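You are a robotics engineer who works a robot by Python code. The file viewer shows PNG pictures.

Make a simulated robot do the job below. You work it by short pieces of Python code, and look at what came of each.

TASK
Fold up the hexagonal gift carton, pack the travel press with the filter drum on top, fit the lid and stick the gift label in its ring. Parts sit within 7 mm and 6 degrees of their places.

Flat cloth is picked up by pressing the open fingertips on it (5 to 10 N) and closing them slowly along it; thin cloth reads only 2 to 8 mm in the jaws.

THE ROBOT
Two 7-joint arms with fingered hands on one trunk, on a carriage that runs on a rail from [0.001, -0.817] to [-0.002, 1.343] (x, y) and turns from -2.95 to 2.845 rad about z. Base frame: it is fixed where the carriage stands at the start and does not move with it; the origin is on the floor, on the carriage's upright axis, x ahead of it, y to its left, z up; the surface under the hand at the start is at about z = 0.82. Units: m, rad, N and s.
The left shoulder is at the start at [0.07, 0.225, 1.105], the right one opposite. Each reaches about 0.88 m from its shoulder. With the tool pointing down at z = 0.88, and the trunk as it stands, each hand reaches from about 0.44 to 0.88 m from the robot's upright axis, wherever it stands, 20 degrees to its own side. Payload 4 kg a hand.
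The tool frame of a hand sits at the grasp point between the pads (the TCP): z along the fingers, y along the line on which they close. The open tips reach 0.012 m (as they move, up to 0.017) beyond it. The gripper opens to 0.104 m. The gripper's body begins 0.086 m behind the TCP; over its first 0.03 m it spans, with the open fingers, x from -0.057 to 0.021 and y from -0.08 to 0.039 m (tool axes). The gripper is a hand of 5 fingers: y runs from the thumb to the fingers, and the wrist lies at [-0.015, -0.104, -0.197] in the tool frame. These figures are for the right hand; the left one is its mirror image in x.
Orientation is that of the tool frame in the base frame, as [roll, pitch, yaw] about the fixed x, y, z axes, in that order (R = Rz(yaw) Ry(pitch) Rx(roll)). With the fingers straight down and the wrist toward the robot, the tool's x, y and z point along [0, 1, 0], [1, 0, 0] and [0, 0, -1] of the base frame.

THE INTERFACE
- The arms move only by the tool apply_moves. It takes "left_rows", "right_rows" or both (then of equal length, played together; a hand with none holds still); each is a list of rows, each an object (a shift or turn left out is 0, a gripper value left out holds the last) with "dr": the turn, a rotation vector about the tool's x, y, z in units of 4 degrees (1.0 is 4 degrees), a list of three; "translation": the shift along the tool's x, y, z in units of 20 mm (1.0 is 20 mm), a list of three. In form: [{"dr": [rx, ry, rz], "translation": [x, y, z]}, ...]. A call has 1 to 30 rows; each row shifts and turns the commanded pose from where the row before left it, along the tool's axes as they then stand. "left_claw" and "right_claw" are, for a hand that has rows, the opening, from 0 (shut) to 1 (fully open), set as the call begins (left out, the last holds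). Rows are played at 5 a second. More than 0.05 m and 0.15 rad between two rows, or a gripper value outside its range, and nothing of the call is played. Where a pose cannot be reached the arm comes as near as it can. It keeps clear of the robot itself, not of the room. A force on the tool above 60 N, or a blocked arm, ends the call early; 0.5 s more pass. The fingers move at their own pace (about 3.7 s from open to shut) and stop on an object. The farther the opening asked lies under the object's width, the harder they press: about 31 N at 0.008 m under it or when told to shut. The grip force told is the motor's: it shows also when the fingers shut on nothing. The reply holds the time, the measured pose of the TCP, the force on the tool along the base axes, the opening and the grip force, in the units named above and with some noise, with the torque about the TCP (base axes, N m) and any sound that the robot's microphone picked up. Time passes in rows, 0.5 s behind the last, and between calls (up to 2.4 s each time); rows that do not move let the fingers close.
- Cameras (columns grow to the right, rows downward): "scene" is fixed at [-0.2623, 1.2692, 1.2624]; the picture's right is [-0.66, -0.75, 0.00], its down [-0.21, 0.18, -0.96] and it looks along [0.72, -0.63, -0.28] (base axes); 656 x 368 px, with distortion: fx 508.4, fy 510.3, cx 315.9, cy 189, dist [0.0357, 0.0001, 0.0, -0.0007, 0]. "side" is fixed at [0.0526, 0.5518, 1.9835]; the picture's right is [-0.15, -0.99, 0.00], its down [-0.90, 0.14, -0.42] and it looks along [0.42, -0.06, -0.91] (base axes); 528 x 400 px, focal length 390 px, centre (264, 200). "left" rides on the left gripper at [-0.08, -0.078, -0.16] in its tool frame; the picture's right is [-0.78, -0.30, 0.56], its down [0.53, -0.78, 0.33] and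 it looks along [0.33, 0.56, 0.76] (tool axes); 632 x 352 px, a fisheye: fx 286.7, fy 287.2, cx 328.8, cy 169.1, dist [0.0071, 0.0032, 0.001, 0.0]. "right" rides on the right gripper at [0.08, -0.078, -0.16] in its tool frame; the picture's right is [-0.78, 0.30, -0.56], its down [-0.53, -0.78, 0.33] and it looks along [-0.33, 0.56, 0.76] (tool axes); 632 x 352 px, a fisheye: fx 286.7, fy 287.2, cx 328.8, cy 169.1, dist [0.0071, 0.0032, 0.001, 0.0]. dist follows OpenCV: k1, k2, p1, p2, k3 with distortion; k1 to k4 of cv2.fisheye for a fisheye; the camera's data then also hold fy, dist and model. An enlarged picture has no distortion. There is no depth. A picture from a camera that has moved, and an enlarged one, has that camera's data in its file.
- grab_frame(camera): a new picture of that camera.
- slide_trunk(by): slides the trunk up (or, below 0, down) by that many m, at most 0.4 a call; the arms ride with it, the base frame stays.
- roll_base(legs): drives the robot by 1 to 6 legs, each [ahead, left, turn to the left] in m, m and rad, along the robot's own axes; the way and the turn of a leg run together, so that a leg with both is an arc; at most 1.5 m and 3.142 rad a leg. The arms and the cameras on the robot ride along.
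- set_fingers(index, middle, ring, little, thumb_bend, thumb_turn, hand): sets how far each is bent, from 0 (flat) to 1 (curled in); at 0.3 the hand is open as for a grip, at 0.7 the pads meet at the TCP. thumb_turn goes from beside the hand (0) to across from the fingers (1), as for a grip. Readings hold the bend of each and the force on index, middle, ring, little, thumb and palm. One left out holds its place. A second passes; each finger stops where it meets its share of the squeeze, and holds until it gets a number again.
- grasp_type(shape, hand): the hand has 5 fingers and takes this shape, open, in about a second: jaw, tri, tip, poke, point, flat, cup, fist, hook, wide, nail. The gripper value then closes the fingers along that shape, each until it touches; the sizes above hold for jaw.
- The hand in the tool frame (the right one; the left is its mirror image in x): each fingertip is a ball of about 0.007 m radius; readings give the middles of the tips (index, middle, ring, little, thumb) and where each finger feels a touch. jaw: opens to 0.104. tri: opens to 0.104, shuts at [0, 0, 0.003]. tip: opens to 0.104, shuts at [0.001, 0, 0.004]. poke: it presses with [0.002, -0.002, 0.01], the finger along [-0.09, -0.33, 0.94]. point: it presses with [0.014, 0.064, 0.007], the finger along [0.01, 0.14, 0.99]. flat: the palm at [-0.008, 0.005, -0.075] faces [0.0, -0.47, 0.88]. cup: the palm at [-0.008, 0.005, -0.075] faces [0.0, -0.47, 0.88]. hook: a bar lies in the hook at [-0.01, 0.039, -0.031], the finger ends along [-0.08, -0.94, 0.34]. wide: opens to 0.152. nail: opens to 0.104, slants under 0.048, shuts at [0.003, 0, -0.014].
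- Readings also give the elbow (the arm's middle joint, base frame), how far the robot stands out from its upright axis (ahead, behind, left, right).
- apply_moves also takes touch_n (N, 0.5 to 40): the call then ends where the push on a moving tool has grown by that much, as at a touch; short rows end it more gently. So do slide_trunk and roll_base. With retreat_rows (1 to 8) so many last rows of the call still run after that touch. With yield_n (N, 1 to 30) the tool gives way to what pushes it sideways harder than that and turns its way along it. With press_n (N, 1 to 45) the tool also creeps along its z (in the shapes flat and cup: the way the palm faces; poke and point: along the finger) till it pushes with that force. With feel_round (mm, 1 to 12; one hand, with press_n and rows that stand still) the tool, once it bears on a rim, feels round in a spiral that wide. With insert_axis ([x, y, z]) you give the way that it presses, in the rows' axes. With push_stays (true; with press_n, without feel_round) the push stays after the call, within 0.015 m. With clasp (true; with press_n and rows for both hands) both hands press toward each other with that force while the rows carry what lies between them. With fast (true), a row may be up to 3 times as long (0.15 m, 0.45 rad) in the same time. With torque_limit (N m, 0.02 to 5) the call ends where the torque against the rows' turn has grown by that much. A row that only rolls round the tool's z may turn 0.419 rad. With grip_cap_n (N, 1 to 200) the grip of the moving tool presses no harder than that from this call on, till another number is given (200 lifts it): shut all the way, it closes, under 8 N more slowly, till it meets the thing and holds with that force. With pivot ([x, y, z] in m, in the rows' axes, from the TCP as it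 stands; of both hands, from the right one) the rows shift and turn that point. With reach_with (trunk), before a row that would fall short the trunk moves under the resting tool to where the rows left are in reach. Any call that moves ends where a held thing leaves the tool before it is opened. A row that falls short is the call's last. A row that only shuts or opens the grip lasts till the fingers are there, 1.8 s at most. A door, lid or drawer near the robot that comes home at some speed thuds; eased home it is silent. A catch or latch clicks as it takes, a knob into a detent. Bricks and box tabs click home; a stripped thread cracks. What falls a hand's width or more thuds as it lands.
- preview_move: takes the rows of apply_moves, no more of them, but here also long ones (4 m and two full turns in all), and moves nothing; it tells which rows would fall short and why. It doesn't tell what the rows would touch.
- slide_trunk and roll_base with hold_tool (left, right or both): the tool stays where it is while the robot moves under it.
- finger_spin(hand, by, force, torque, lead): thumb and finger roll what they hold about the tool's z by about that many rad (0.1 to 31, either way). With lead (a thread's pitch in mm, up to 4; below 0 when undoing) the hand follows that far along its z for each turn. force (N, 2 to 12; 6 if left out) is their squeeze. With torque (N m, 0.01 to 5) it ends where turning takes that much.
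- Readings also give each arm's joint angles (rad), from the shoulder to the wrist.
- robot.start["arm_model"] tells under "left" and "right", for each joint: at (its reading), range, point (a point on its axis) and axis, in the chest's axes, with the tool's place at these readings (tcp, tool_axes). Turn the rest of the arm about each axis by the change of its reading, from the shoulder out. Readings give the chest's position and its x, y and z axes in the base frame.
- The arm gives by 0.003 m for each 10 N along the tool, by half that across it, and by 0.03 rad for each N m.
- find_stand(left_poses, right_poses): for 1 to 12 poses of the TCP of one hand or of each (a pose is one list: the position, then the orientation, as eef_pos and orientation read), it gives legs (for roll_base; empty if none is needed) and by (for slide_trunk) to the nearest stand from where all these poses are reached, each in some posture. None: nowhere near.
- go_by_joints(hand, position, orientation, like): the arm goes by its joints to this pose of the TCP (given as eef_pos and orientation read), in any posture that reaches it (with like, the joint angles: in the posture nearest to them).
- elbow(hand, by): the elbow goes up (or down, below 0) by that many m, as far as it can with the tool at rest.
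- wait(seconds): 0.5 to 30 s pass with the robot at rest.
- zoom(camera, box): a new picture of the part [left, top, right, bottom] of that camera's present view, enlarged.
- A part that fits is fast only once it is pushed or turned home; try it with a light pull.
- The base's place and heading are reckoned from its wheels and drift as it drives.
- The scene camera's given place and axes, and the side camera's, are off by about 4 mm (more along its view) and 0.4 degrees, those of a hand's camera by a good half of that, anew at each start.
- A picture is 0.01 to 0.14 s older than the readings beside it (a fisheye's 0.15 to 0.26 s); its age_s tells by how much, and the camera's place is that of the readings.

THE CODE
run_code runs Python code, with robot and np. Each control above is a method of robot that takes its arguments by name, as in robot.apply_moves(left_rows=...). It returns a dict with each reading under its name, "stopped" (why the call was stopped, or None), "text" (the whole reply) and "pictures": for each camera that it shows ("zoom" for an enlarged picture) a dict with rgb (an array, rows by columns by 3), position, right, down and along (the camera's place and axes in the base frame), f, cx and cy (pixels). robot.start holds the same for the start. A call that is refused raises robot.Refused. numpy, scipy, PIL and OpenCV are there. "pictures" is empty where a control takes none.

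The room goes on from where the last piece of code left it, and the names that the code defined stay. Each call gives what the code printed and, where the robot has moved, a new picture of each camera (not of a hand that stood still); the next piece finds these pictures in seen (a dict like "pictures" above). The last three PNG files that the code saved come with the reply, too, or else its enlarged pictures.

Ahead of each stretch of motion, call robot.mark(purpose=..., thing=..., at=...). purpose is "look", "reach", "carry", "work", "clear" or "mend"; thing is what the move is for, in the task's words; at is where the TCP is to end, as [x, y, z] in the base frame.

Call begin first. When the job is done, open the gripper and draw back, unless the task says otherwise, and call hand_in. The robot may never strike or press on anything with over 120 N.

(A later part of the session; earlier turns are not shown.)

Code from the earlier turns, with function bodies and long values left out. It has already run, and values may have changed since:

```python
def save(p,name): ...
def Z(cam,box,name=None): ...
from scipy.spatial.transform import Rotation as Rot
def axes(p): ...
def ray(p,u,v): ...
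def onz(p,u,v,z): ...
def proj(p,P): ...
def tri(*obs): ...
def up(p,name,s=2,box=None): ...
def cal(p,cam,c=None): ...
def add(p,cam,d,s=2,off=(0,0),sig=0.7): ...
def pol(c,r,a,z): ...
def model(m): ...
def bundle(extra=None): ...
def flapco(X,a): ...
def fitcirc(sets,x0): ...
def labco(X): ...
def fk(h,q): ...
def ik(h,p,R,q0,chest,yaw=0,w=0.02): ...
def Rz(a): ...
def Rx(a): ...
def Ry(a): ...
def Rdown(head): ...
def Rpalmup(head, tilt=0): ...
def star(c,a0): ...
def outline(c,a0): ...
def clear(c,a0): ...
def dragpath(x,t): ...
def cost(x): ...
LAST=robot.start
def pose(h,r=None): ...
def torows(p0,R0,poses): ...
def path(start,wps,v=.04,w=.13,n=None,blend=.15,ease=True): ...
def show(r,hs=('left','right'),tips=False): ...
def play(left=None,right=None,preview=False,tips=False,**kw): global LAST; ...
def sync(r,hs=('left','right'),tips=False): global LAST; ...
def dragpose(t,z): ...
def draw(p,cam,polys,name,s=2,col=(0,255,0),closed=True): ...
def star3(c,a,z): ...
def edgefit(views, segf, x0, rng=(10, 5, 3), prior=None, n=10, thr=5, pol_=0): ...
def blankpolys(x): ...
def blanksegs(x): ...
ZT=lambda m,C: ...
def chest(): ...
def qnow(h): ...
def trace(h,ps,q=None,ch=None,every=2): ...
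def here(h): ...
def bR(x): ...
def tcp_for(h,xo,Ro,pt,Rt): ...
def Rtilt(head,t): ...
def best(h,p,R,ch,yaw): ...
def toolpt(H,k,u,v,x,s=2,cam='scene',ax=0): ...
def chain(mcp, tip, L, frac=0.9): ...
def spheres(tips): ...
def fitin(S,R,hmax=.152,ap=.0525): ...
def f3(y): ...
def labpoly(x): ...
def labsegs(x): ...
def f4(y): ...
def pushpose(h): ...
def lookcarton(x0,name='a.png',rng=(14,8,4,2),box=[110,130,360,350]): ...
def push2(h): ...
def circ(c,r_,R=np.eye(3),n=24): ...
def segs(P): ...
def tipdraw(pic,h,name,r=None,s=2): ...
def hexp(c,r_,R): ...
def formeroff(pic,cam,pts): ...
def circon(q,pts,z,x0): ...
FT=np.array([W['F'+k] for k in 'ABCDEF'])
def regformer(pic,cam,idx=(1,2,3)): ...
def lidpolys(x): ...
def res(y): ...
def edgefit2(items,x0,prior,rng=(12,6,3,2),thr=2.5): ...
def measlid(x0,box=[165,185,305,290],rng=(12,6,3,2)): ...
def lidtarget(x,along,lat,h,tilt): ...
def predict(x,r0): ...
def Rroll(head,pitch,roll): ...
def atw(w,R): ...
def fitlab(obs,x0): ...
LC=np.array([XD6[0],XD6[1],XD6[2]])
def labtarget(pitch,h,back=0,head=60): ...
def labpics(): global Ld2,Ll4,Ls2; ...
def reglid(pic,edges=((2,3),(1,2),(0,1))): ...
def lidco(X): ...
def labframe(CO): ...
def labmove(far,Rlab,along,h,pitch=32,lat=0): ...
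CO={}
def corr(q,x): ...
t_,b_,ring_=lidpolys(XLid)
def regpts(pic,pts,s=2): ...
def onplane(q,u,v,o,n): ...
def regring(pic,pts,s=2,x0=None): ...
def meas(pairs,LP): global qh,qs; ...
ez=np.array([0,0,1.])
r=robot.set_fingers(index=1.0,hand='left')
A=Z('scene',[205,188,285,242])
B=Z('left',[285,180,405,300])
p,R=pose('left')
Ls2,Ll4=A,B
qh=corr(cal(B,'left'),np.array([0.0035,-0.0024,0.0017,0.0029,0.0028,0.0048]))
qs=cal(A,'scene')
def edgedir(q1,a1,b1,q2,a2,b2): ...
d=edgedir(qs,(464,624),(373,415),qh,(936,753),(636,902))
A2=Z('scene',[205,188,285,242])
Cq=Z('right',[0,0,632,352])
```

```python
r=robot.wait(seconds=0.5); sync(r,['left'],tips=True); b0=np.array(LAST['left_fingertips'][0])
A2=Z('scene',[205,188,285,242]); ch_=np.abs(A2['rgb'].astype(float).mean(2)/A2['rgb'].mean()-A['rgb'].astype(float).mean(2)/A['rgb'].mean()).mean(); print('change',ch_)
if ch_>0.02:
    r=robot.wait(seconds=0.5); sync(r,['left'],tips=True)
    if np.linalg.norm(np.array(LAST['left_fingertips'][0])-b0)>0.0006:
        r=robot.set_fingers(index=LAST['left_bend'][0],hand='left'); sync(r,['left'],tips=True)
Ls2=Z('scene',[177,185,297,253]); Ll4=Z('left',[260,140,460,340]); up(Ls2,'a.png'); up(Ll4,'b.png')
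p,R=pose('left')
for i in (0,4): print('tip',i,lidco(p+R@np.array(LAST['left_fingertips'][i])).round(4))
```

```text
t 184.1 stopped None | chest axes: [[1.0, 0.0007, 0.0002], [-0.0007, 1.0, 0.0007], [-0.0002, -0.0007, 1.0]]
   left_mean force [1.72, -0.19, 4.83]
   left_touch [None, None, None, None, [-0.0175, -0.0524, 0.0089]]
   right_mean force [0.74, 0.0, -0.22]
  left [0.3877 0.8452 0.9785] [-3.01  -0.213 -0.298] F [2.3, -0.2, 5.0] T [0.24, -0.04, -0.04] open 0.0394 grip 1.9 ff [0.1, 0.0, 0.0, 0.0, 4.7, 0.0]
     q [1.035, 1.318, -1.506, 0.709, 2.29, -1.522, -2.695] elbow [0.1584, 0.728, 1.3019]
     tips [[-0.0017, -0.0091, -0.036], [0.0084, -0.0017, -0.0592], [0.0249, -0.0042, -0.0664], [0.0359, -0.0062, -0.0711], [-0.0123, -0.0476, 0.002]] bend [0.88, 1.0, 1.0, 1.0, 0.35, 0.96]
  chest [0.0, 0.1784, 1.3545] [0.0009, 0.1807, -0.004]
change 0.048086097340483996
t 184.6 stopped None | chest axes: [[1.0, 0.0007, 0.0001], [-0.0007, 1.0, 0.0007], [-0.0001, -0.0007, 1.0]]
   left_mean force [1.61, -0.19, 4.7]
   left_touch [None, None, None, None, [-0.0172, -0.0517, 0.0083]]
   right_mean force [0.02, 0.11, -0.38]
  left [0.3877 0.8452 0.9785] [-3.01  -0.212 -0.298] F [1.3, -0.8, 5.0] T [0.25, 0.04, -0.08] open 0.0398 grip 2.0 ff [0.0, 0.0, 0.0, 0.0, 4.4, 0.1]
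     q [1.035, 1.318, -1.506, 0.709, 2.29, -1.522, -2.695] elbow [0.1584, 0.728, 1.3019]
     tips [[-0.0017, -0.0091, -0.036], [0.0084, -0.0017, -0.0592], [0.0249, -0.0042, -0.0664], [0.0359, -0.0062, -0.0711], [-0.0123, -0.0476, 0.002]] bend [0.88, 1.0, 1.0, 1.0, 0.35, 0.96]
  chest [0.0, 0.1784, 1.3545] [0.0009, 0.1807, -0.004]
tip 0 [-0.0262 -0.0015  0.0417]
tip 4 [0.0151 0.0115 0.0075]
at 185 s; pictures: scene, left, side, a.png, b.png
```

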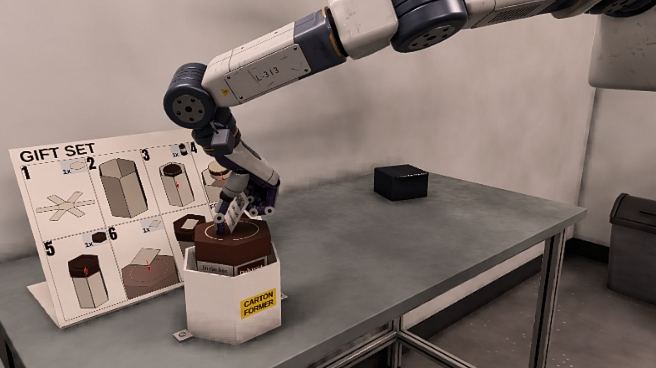

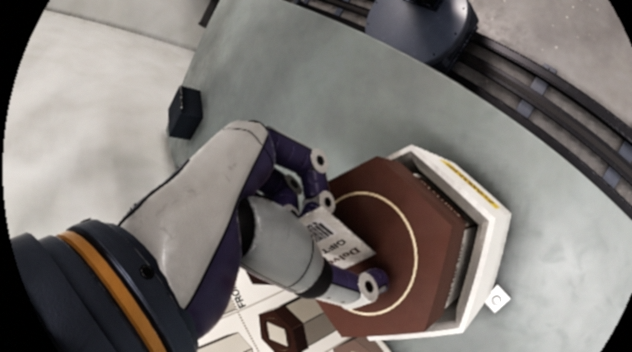

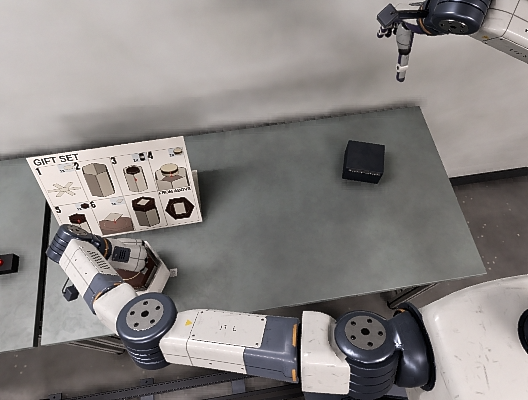

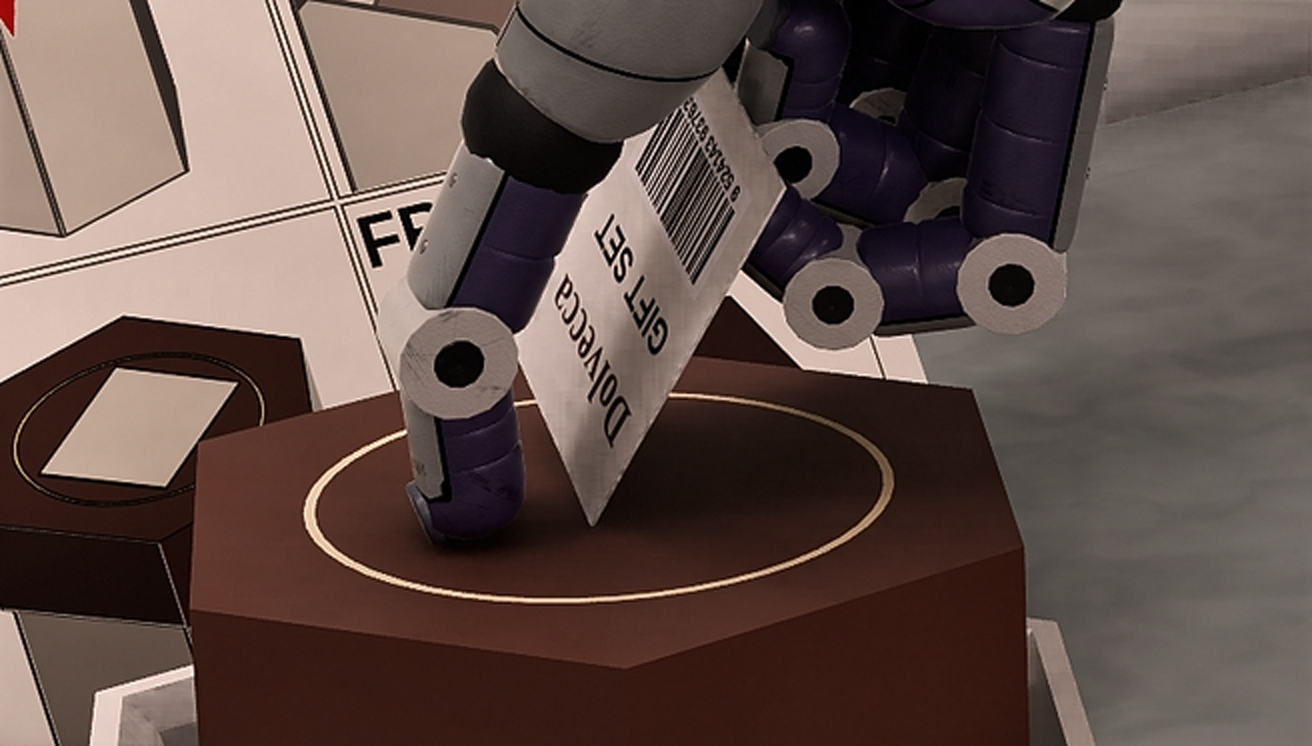

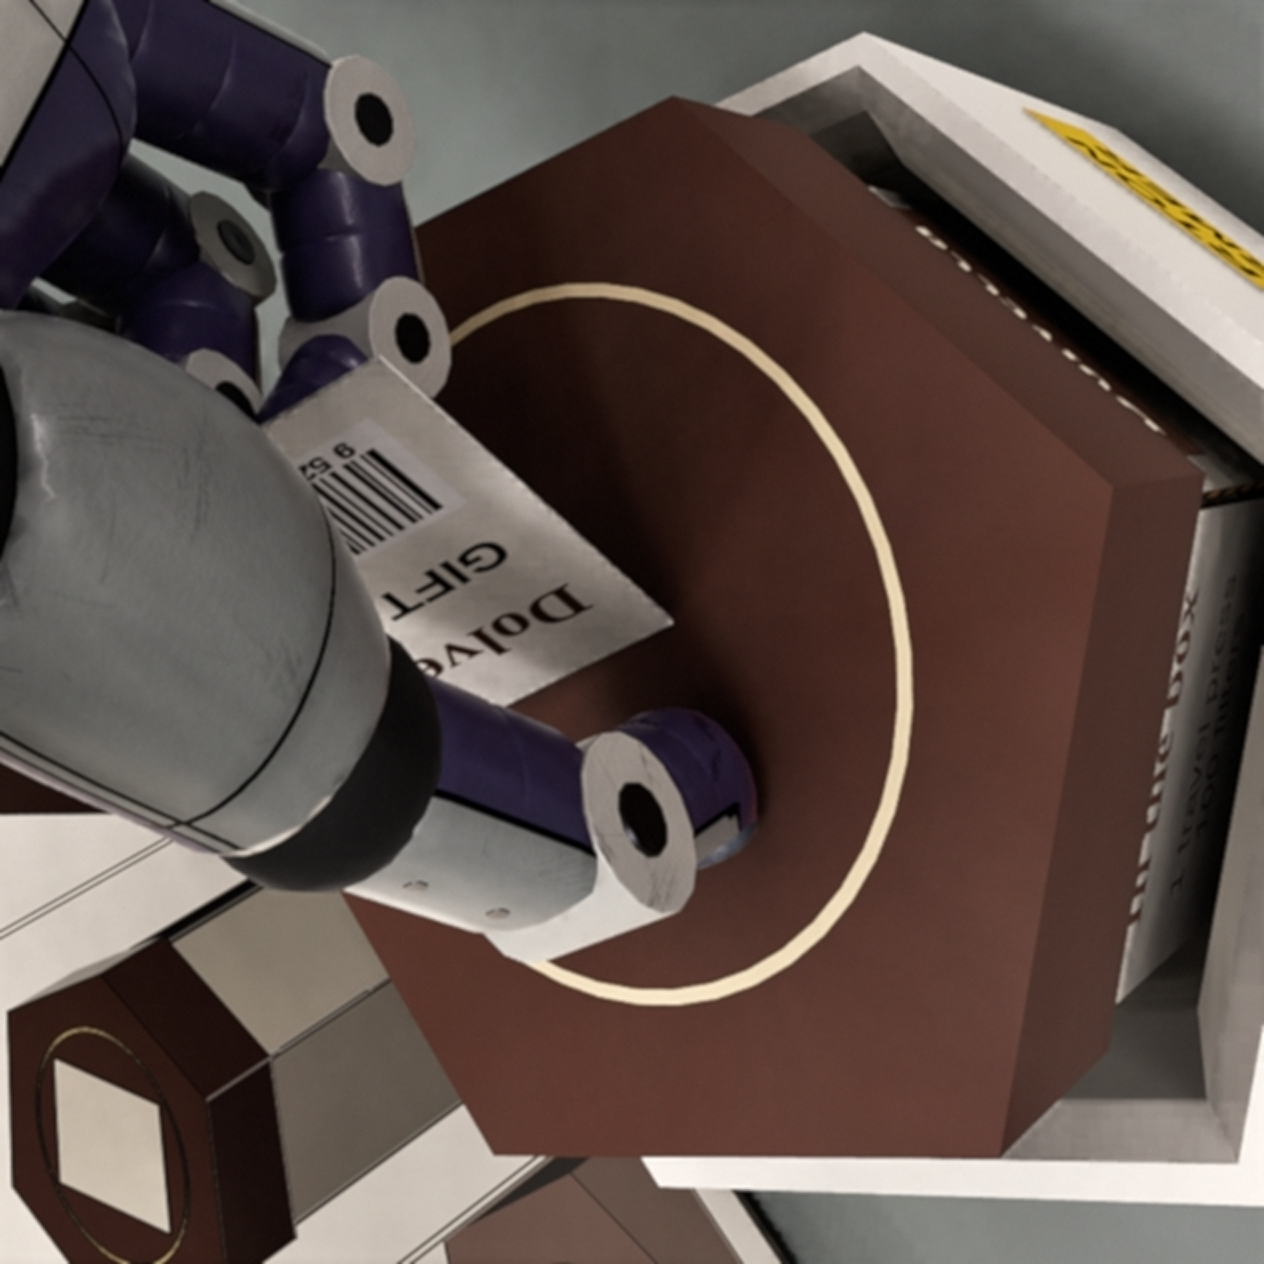

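```python
p,R=here('left'); IX=p+R@np.array(LAST['left_fingertips'][0]); lat=Rz(60)@np.array([0,1.,0])
def about(p,R,c,axis,deg,sh=(0,0,0)):
    D=Rot.from_rotvec(np.array(axis)*np.radians(deg)).as_matrix(); return c+D@(p-c)+np.array(sh),D@R
w1=about(p,R,IX,lat,-6); w2=about(p,R,IX,lat,-20,Rz(60)@[-0.028,0,-0.002])
ps=path((p,R),[w1],n=2,ease=False)+path(w1,[w2],n=9)
for a,b in ps[::2]: print(lidco(a+b@np.array(LAST['left_fingertips'][4])).round(4),lidco(a+b@np.array(LAST['left_fingertips'][0])).round(4))
robot.mark(purpose='mend',thing='gift label',at=[float(x) for x in w2[0]])
r=play(left=ps,tips=True)
Ls2=Z('scene',[177,185,307,258]); Ll4=Z('left',[260,120,480,340]); Ld2=Z('side',[85,230,173,296]); up(Ls2,'a.png'); up(Ll4,'b.png'); up(Ld2,'c.png')
```

```text
[0.0169 0.0115 0.0098] [-0.0262 -0.0015  0.0417]
[0.0173 0.0115 0.0126] [-0.0278 -0.0015  0.0416]
[0.0118 0.0115 0.0151] [-0.0349 -0.0015  0.0413]
[0.0062 0.0115 0.0176] [-0.0421 -0.0015  0.0408]
[0.0004 0.0115 0.02  ] [-0.0492 -0.0015  0.0402]
[-0.0037  0.0115  0.0217] [-0.0542 -0.0015  0.0397]
left 11 rows; off by [-0.0015 -0.0002 -0.0022] 0.0055
t 187.2 stopped None | chest axes: [[1.0, 0.0008, 0.0], [-0.0008, 1.0, 0.0001], [0.0, -0.0001, 1.0]]
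   left joints allow a turn about the tool's z of [1.571, -1.92]
  left [0.3784 0.8314 0.9757] [-2.658 -0.278 -0.379] F [-0.5, -0.1, -0.8] T [0.03, 0.02, -0.01] open 0.0365 grip 0.1 ff [0.0, 0.0, 0.1, 0.0, 0.0, 0.0]
     q [0.976, 1.607, -1.522, 1.337, 2.101, -0.969, -2.487] elbow [0.0747, 0.7446, 1.352]
     tips [[-0.0017, -0.0091, -0.036], [0.0084, -0.0017, -0.0592], [0.0249, -0.0042, -0.0664], [0.0359, -0.0062, -0.0711], [0.002, -0.043, 0.0029]] bend [0.88, 1.0, 1.0, 1.0, 0.35, 1.0]
  chest [-0.001, 0.1787, 1.3546] [0.0009, 0.1807, -0.004]
at 187 s; pictures: scene, left, side, a.png, b.png, c.png
```

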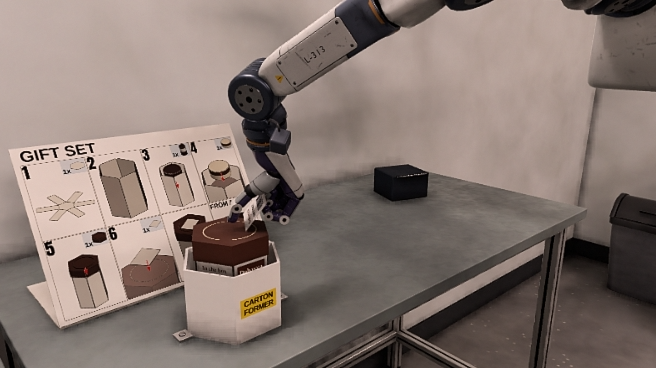

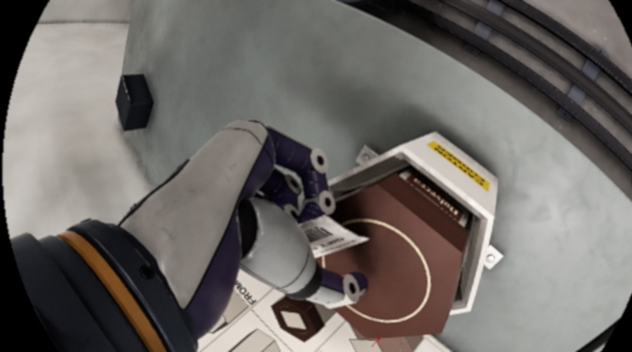

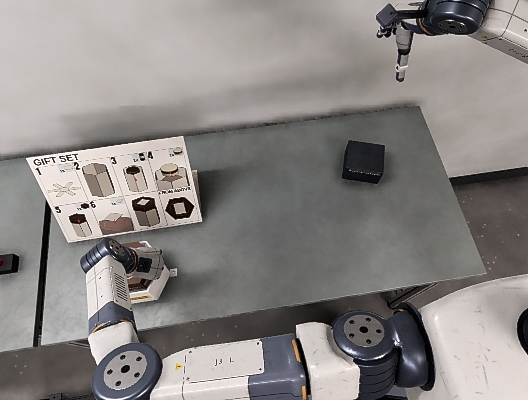

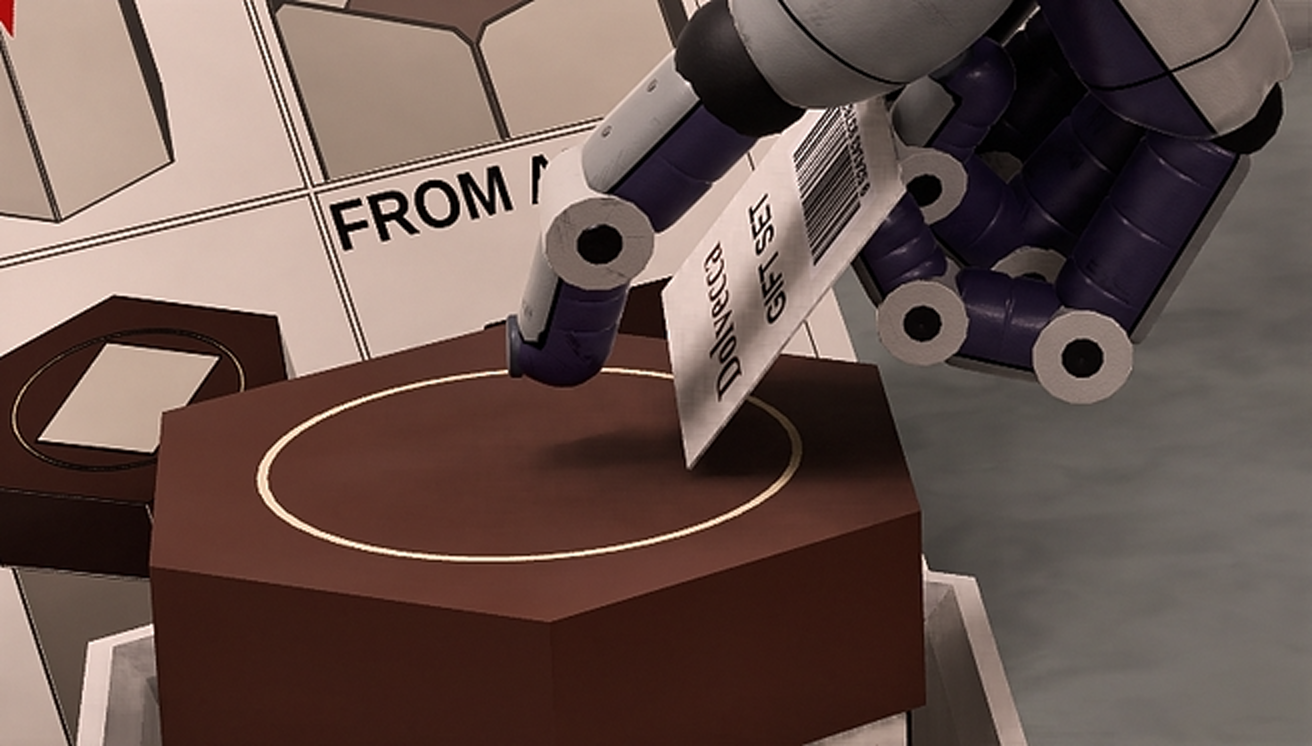

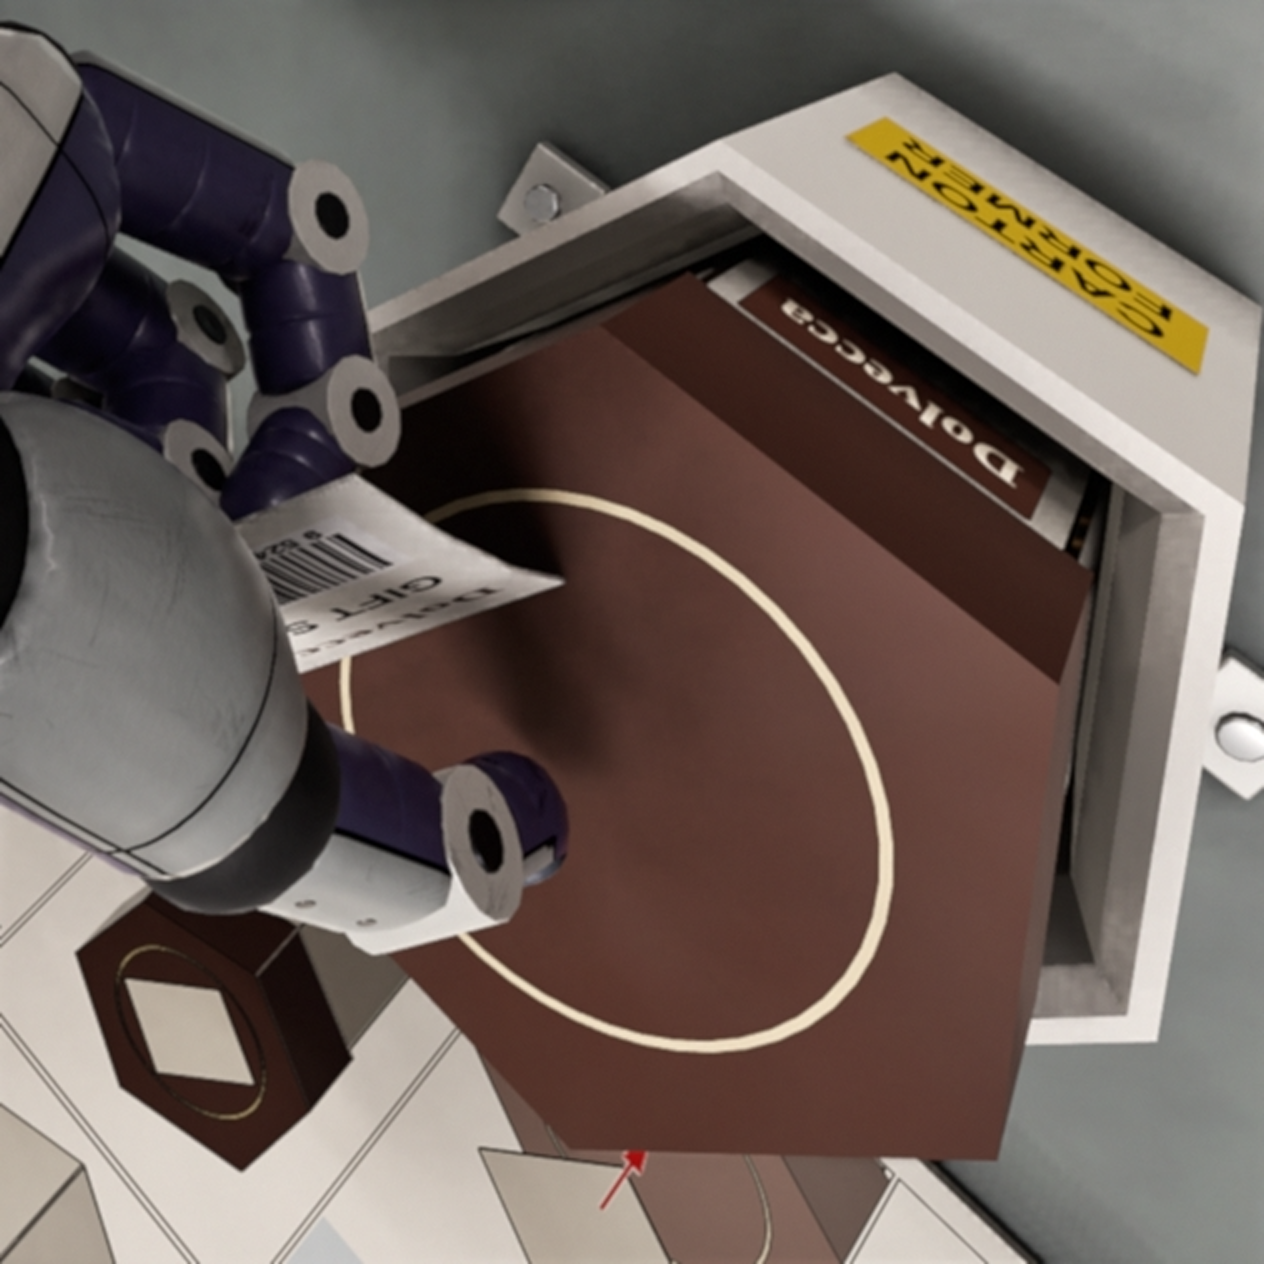

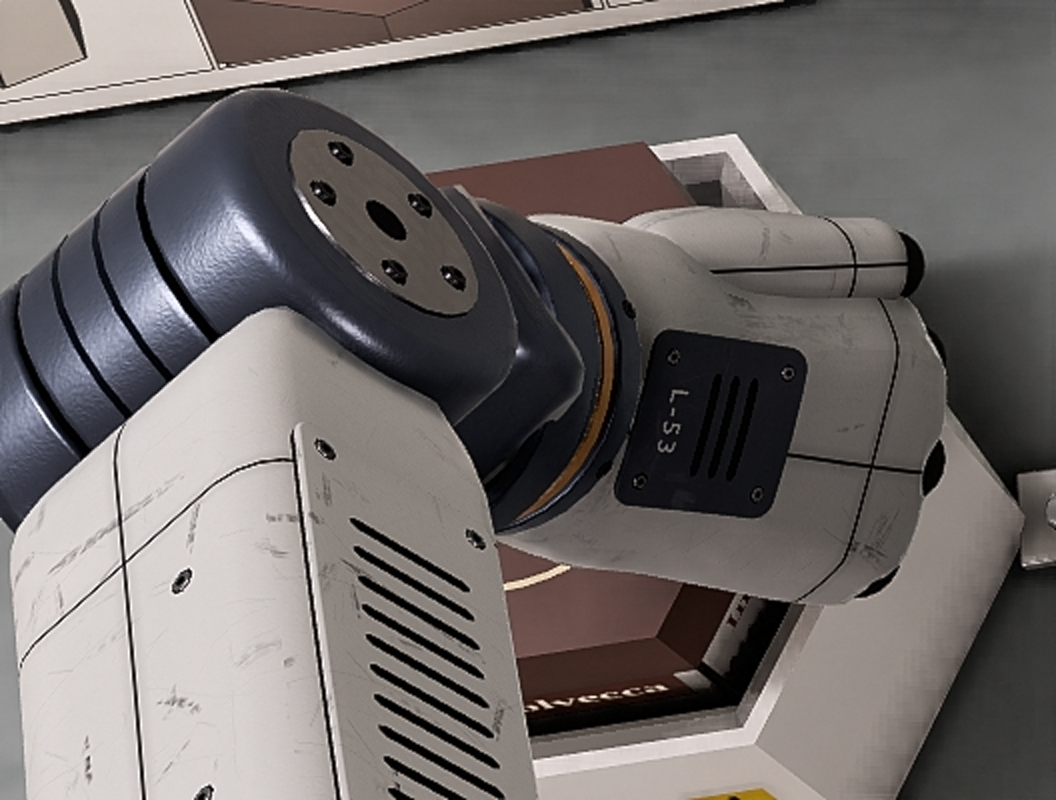

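```python
A=Z('scene',[225,185,295,235]); B=Z('left',[280,185,380,285]); up(A,'a.png'); up(B,'b.png')
import PIL.Image as PI
A3=Z('scene',[245,187,280,215]); im=A3['rgb'].astype(float); im=255*(im/255)**0.55; PI.fromarray(im.astype(np.uint8)).resize((1312,int(1312*im.shape[0]/im.shape[1])),PI.BICUBIC).save('c.png')
```

```text
at 188 s; pictures: a.png, b.png, c.png
```

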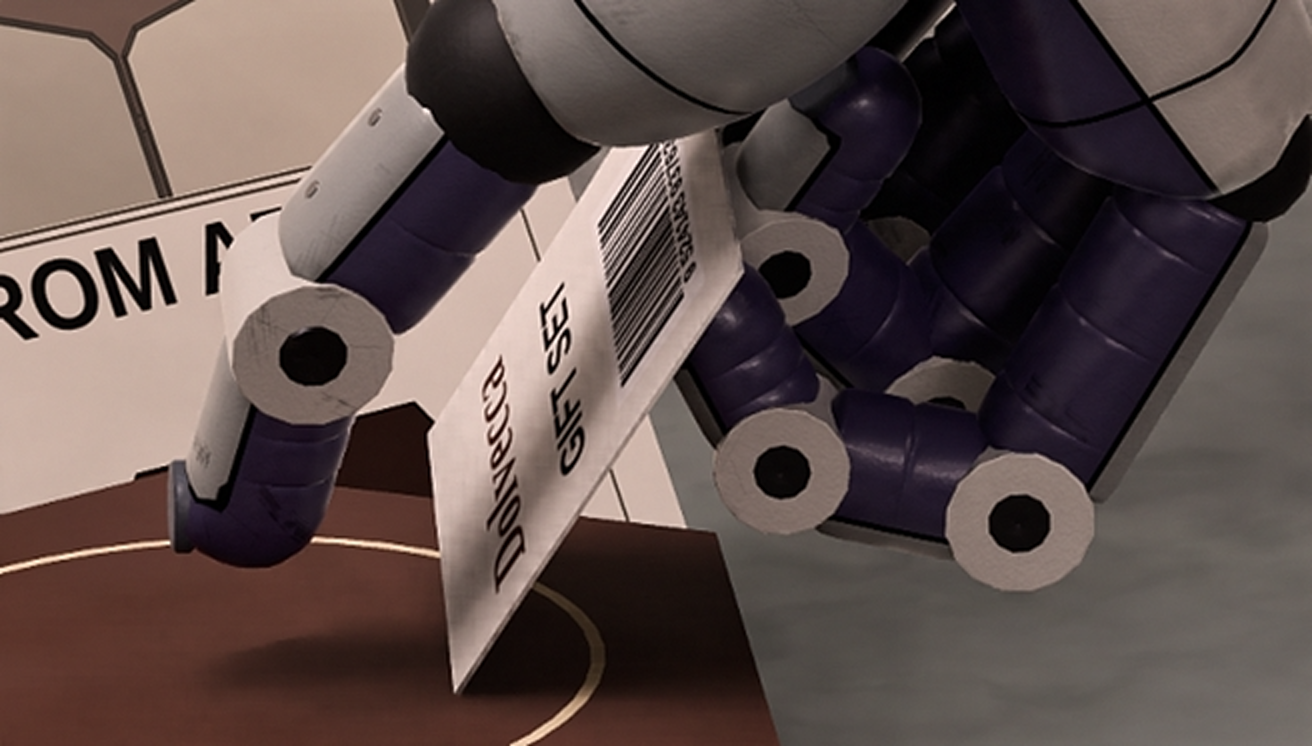

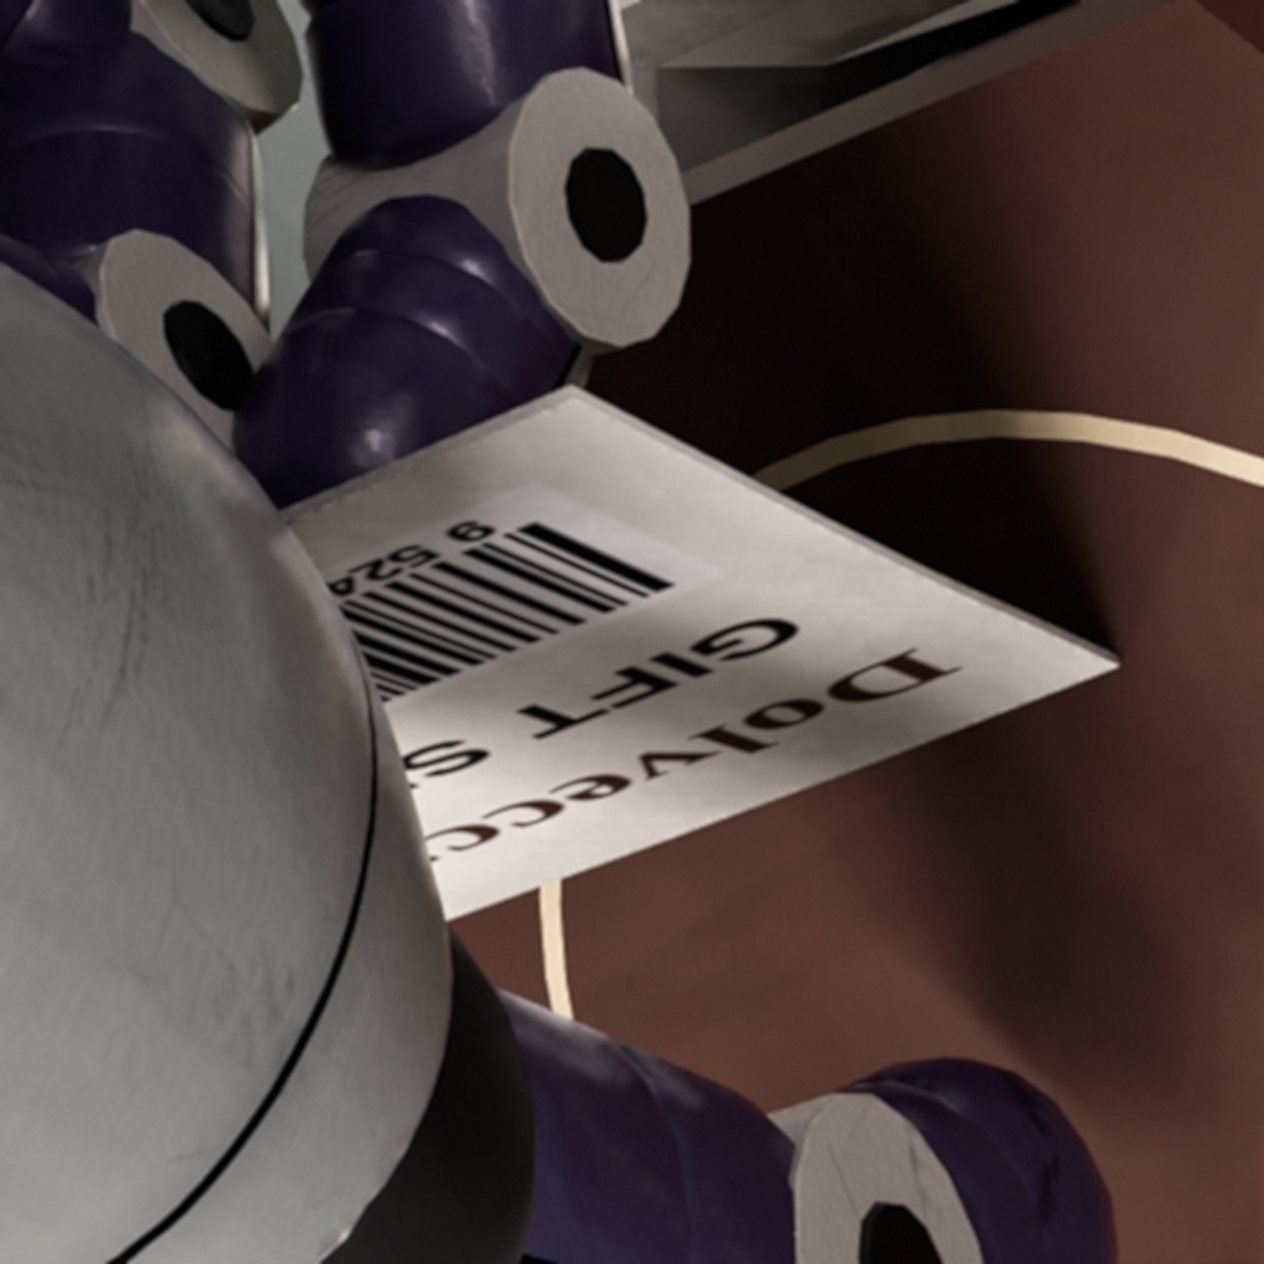

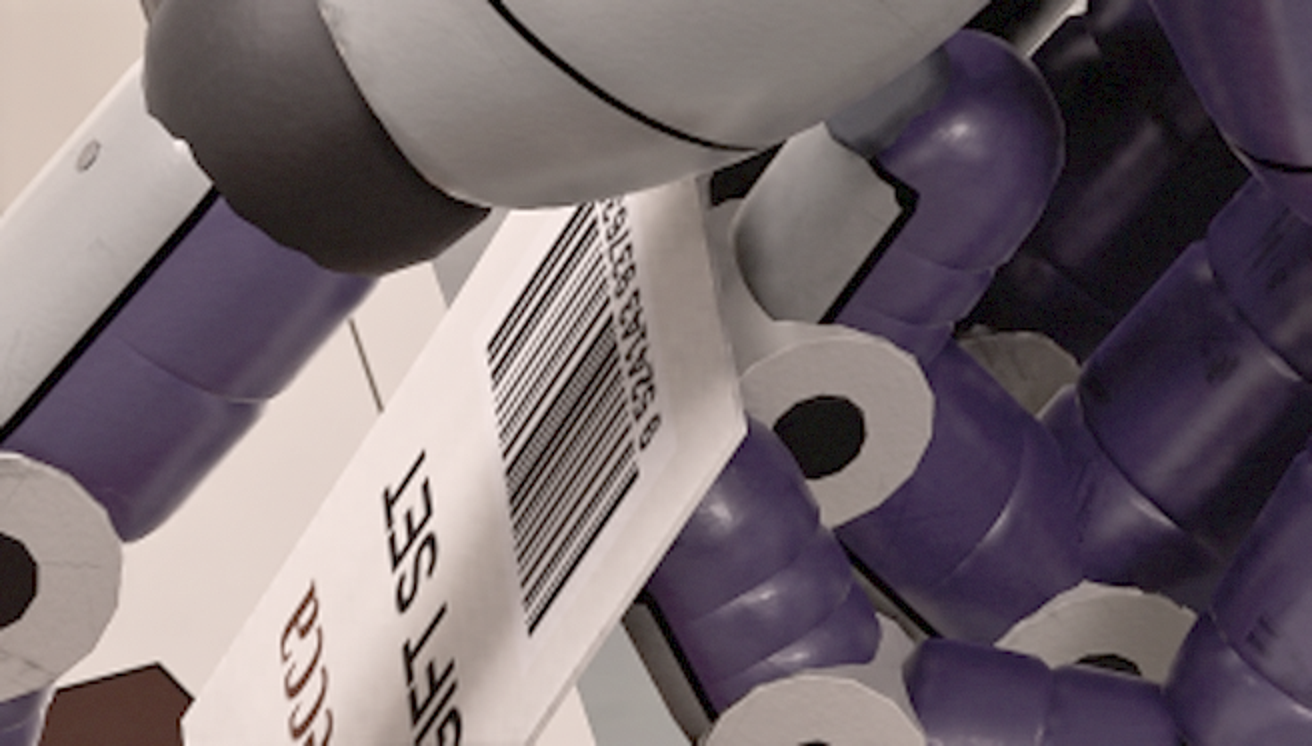

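```python
qfull=regring(Ll4,[(t_[3],(601,325)),(t_[2],(1058,684)),(t_[1],(997,1160)),(t_[0],(570,1149))])
c0=cal(Ll4,'left')
def samecorr(pic,qref,cref):
    q=dict(cal(pic,'left')); M0=np.c_[cref['right'],cref['down'],cref['along']]; M1=np.c_[qref['right'],qref['down'],qref['along']]; Dm=M1@np.linalg.inv(M0)
    q['position']=q['position']+qref['position']-cref['position']
    for k in('right','down','along'): q[k]=Dm@q[k]
    return q
qh=samecorr(B,qfull,c0); qs=cal(A,'scene'); p,R=pose('left')
for k,a,b in (('TL',(456,694),(1120,663)),('BL',(744,270),(573,386)),('DIP',(782,471),(606,205)),('mDIP',(786,274),(208,353))):
    X,e=tri((qs,a[0]/2,a[1]/2),(qh,b[0]/2,b[1]/2)); CO[k]=X; print(k,lidco(X).round(4),np.round(e[0],4),(R.T@(X-p)).round(4))
d=edgedir(qs,(456,694),(429,432),qh,(1120,665),(446,919)); d*=np.sign(-(Rz(-60)@d)[1]); print(Rz(-60)@d)
CO['TR']=CO['TL']+0.0465*d; far,Rlab=labframe(CO); print('TR',lidco(CO['TR']).round(4),(np.ravel(proj(qs,CO['TR']))*2).round(0),'len',np.linalg.norm(CO['TL']-CO['BL']))
print(Rot.from_matrix(Rlab).as_euler('ZYX',degrees=True)); print((Rz(-60)@Rlab).round(3)); ctr=far-0.03045*Rlab[:,0]; print('centre',lidco(ctr).round(4))
for i in range(5): X=p+R@np.array(LAST['left_fingertips'][i]); print(i,lidco(X).round(4),'in label',(Rlab.T@(X-far)).round(4))
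```

```text
cam [ 0.0034 -0.003  -0.0005  0.0058 -0.0029  0.0047] n 46 rms 0.35
TL [-0.025   0.0114 -0.    ] 0.0001 [-0.019  -0.0211  0.0087]
BL [-0.0552  0.0271  0.0498] 0.0001 [-0.0245 -0.0215 -0.0514]
DIP [-0.0601  0.0098  0.0218] 0.0 [-0.0163 -0.0004 -0.027 ]
mDIP [-0.0622 -0.002   0.0397] 0.0001 [-0.0005 -0.0036 -0.0412]
[-0.0076 -0.9426  0.3339]
TR [-0.0254 -0.0325  0.0155] [427. 419.] len 0.060346165653842584
[ 31.033   55.1288 -34.0578]
[[ 0.5   -0.001  0.866]
 [-0.277  0.947  0.161]
 [-0.82  -0.32   0.474]]
centre [-0.0405 -0.0021  0.0327]
0 [-0.0551 -0.0004  0.0374] in label [-0.0421  0.0002 -0.0102]
1 [-0.0715 -0.0078  0.0566] in label [-0.064  -0.013  -0.0165]
2 [-0.0707 -0.0216  0.0684] in label [-0.0694 -0.0299 -0.0124]
3 [-0.0697 -0.0308  0.0763] in label [-0.0729 -0.0411 -0.0093]
4 [-0.0062 -0.002   0.0205] in label [-0.0033  0.004   0.0238]
at 188 s; pictures: none, as the robot has not moved
```

```python
print('lid',[lidco(X).round(4) for X in t_]); print('former',[lidco(np.array(X)).round(4) for X in (FT[4],FT[5])])
p,R=here('left'); IX=p+R@np.array(LAST['left_fingertips'][0])
for sl in (37,40):
    Rt=Rz(60)@Ry(sl); D=Rt@Rlab.T; TLt=LC+Rz(60)@[-0.036,0.014,0.0]
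    T_=lambda X: TLt+D@(X-CO['TL'])
    p2,R2=T_(p),D@R
    print(sl,(Rz(-60)@R2).round(2),'tcp',lidco(p2).round(4))
    for i in range(5): print('  tip',i,lidco(p2+R2@np.array(LAST['left_fingertips'][i])).round(4))
    for nm,x in (('DIPface.88',[-0.0163,-0.0004,-0.027]),('DIPface.77',[-0.0166,0.0027,-0.0141]),('PIPface',[-0.0202,0.021,-0.0335]),('tip.87',[-0.0044,-0.0166,-0.0317]),('tip.81',[-0.0025,-0.0136,-0.0158]),('tip.77',[-0.0056,-0.0081,-0.0071])): print('  ',nm,lidco(p2+R2@np.array(x)).round(4))
    trace('left',path((p,R),[(p2,R2)],n=7),every=9)
```

```text
lid [array([ 0.0573, -0.0331,  0.    ]), array([0.0573, 0.033 , 0.    ]), array([0.    , 0.0662, 0.    ]), array([-0.0573,  0.0331,  0.    ]), array([-0.0573, -0.033 ,  0.    ]), array([-0.    , -0.0662,  0.    ])]
former [array([-0.0006,  0.0844, -0.0426]), array([ 0.0723,  0.0425, -0.0426])]
37 [[ 0.14 -0.59  0.79]
 [-0.99 -0.1   0.11]
 [ 0.01 -0.8  -0.6 ]] tcp [-0.0527 -0.0078 -0.0114]
  tip 0 [-0.0761 -0.0091  0.0175]
  tip 1 [-0.0974 -0.0223  0.0256]
  tip 2 [-0.0992 -0.0392  0.0321]
  tip 3 [-0.1002 -0.0504  0.0367]
  tip 4 [-0.0246 -0.0053  0.0213]
   DIPface.88 [-0.0762  0.0055  0.0049]
   DIPface.77 [-0.0678  0.0069 -0.0053]
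   PIPface [-0.0946  0.0066 -0.0083]
   tip.87 [-0.0686 -0.0052  0.0208]
   tip.81 [-0.0575 -0.0057  0.0089]
   tip.77 [-0.0543 -0.0022 -0.0007]
0 tcp [0.378 0.831 0.975] q [ 0.97  1.61 -1.52  1.37  2.04 -0.94 -2.43] err 0.0 elb [0.07 0.74 1.35] wr [0.35 0.83 1.14] cam [0.26 0.87 1.13]
6 tcp [0.372 0.826 0.961] q [ 0.93  1.58 -1.53  1.67  1.17 -0.92 -1.63] err 0.0 elb [0.08 0.74 1.34] wr [0.35 0.75 1.11] cam [0.27 0.78 1.12]
40 [[ 0.14 -0.63  0.76]
 [-0.99 -0.1   0.11]
 [ 0.01 -0.77 -0.64]] tcp [-0.0532 -0.0078 -0.0105]
  tip 0 [-0.0751 -0.0091  0.0195]
  tip 1 [-0.0959 -0.0223  0.0288]
  tip 2 [-0.0974 -0.0392  0.0354]
  tip 3 [-0.0982 -0.0504  0.04  ]
  tip 4 [-0.0235 -0.0053  0.0206]
   DIPface.88 [-0.0759  0.0055  0.007 ]
   DIPface.77 [-0.0681  0.0069 -0.0036]
   PIPface [-0.0949  0.0066 -0.0053]
   tip.87 [-0.0675 -0.0052  0.0225]
   tip.81 [-0.057  -0.0057  0.01  ]
   tip.77 [-0.0543 -0.0022  0.0002]
0 tcp [0.378 0.831 0.975] q [ 0.98  1.61 -1.52  1.37  2.04 -0.95 -2.43] err 0.0 elb [0.07 0.74 1.35] wr [0.35 0.83 1.14] cam [0.26 0.87 1.13]
6 tcp [0.372 0.825 0.962] q [ 0.94  1.57 -1.52  1.64  1.26 -0.94 -1.71] err 0.0 elb [0.09 0.74 1.34] wr [0.36 0.75 1.12] cam [0.27 0.79 1.12]
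at 188 s; pictures: none, as the robot has not moved
```

```python
Rt=Rz(60)@Ry(41); D=Rt@Rlab.T; rv=Rot.from_matrix(D).as_rotvec(); TLt=LC+Rz(60)@[-0.036,0.014,0.001]
k=np.ones(11); k[0]=.4; k[-1]=.35; k[1]=k[-2]=.8; u=np.cumsum(k)/k.sum(); ps=[]
for f in u:
    Df=Rot.from_rotvec(rv*f).as_matrix(); ps.append((CO['TL']+(TLt-CO['TL'])*f+Df@(p-CO['TL']),Df@R))
robot.mark(purpose='mend',thing='gift label',at=[float(x) for x in ps[-1][0]])
r=play(left=ps,touch_n=3,tips=True)
```

```text
left 11 rows; off by [-0.0002 -0.0002 -0.0001] 0.0087
t 190.3 stopped None | chest axes: [[1.0, 0.0008, 0.0], [-0.0008, 1.0, 0.0], [0.0, 0.0, 1.0]]
   left joints allow a turn about the tool's z of [2.443, -0.698]
  left [0.3715 0.8251 0.9632] [-2.29  -0.001 -0.384] F [0.7, -0.3, -0.4] T [-0.01, 0.01, 0.0] open 0.0364 grip 0.1 ff [0.1, 0.1, 0.0, 0.0, 0.1, 0.0]
     q [0.925, 1.574, -1.494, 1.634, 1.292, -0.951, -1.751] elbow [0.0853, 0.7469, 1.3474]
     tips [[-0.0017, -0.0091, -0.036], [0.0084, -0.0017, -0.0592], [0.0249, -0.0042, -0.0664], [0.0359, -0.0062, -0.0711], [0.002, -0.043, 0.0029]] bend [0.88, 1.0, 1.0, 1.0, 0.37, 1.0]
  chest [-0.001, 0.1789, 1.3546] [0.0009, 0.1807, -0.004]
at 190 s; pictures: scene, left, side
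```

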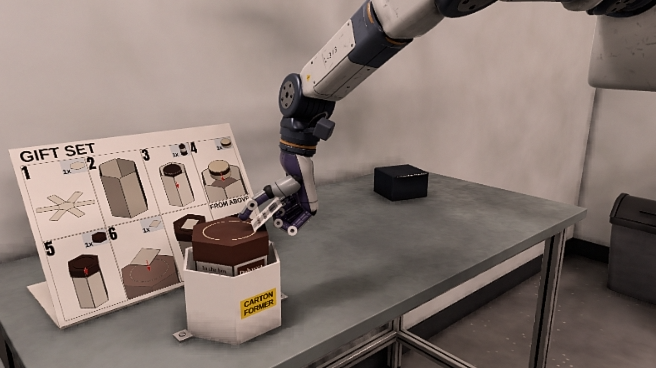

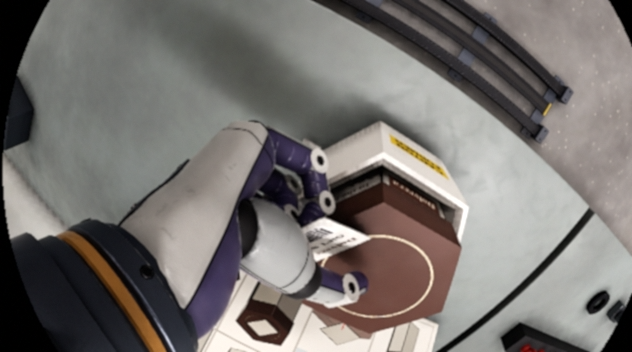

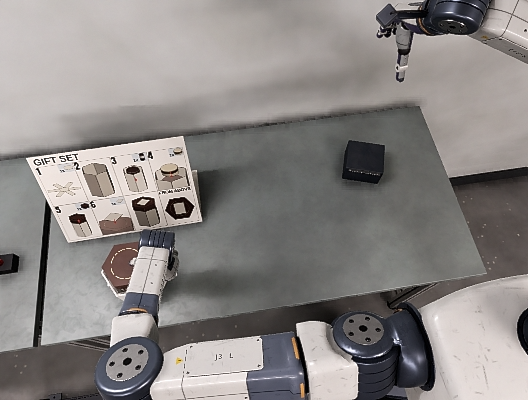

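```python
Ls2=Z('scene',[187,190,317,263]); Ll4=Z('left',[260,130,480,350]); Ld2=Z('side',[95,230,183,296]); up(Ls2,'a.png'); up(Ll4,'b.png'); up(Ld2,'c.png')
```

```text
at 190 s; pictures: a.png, b.png, c.png
```

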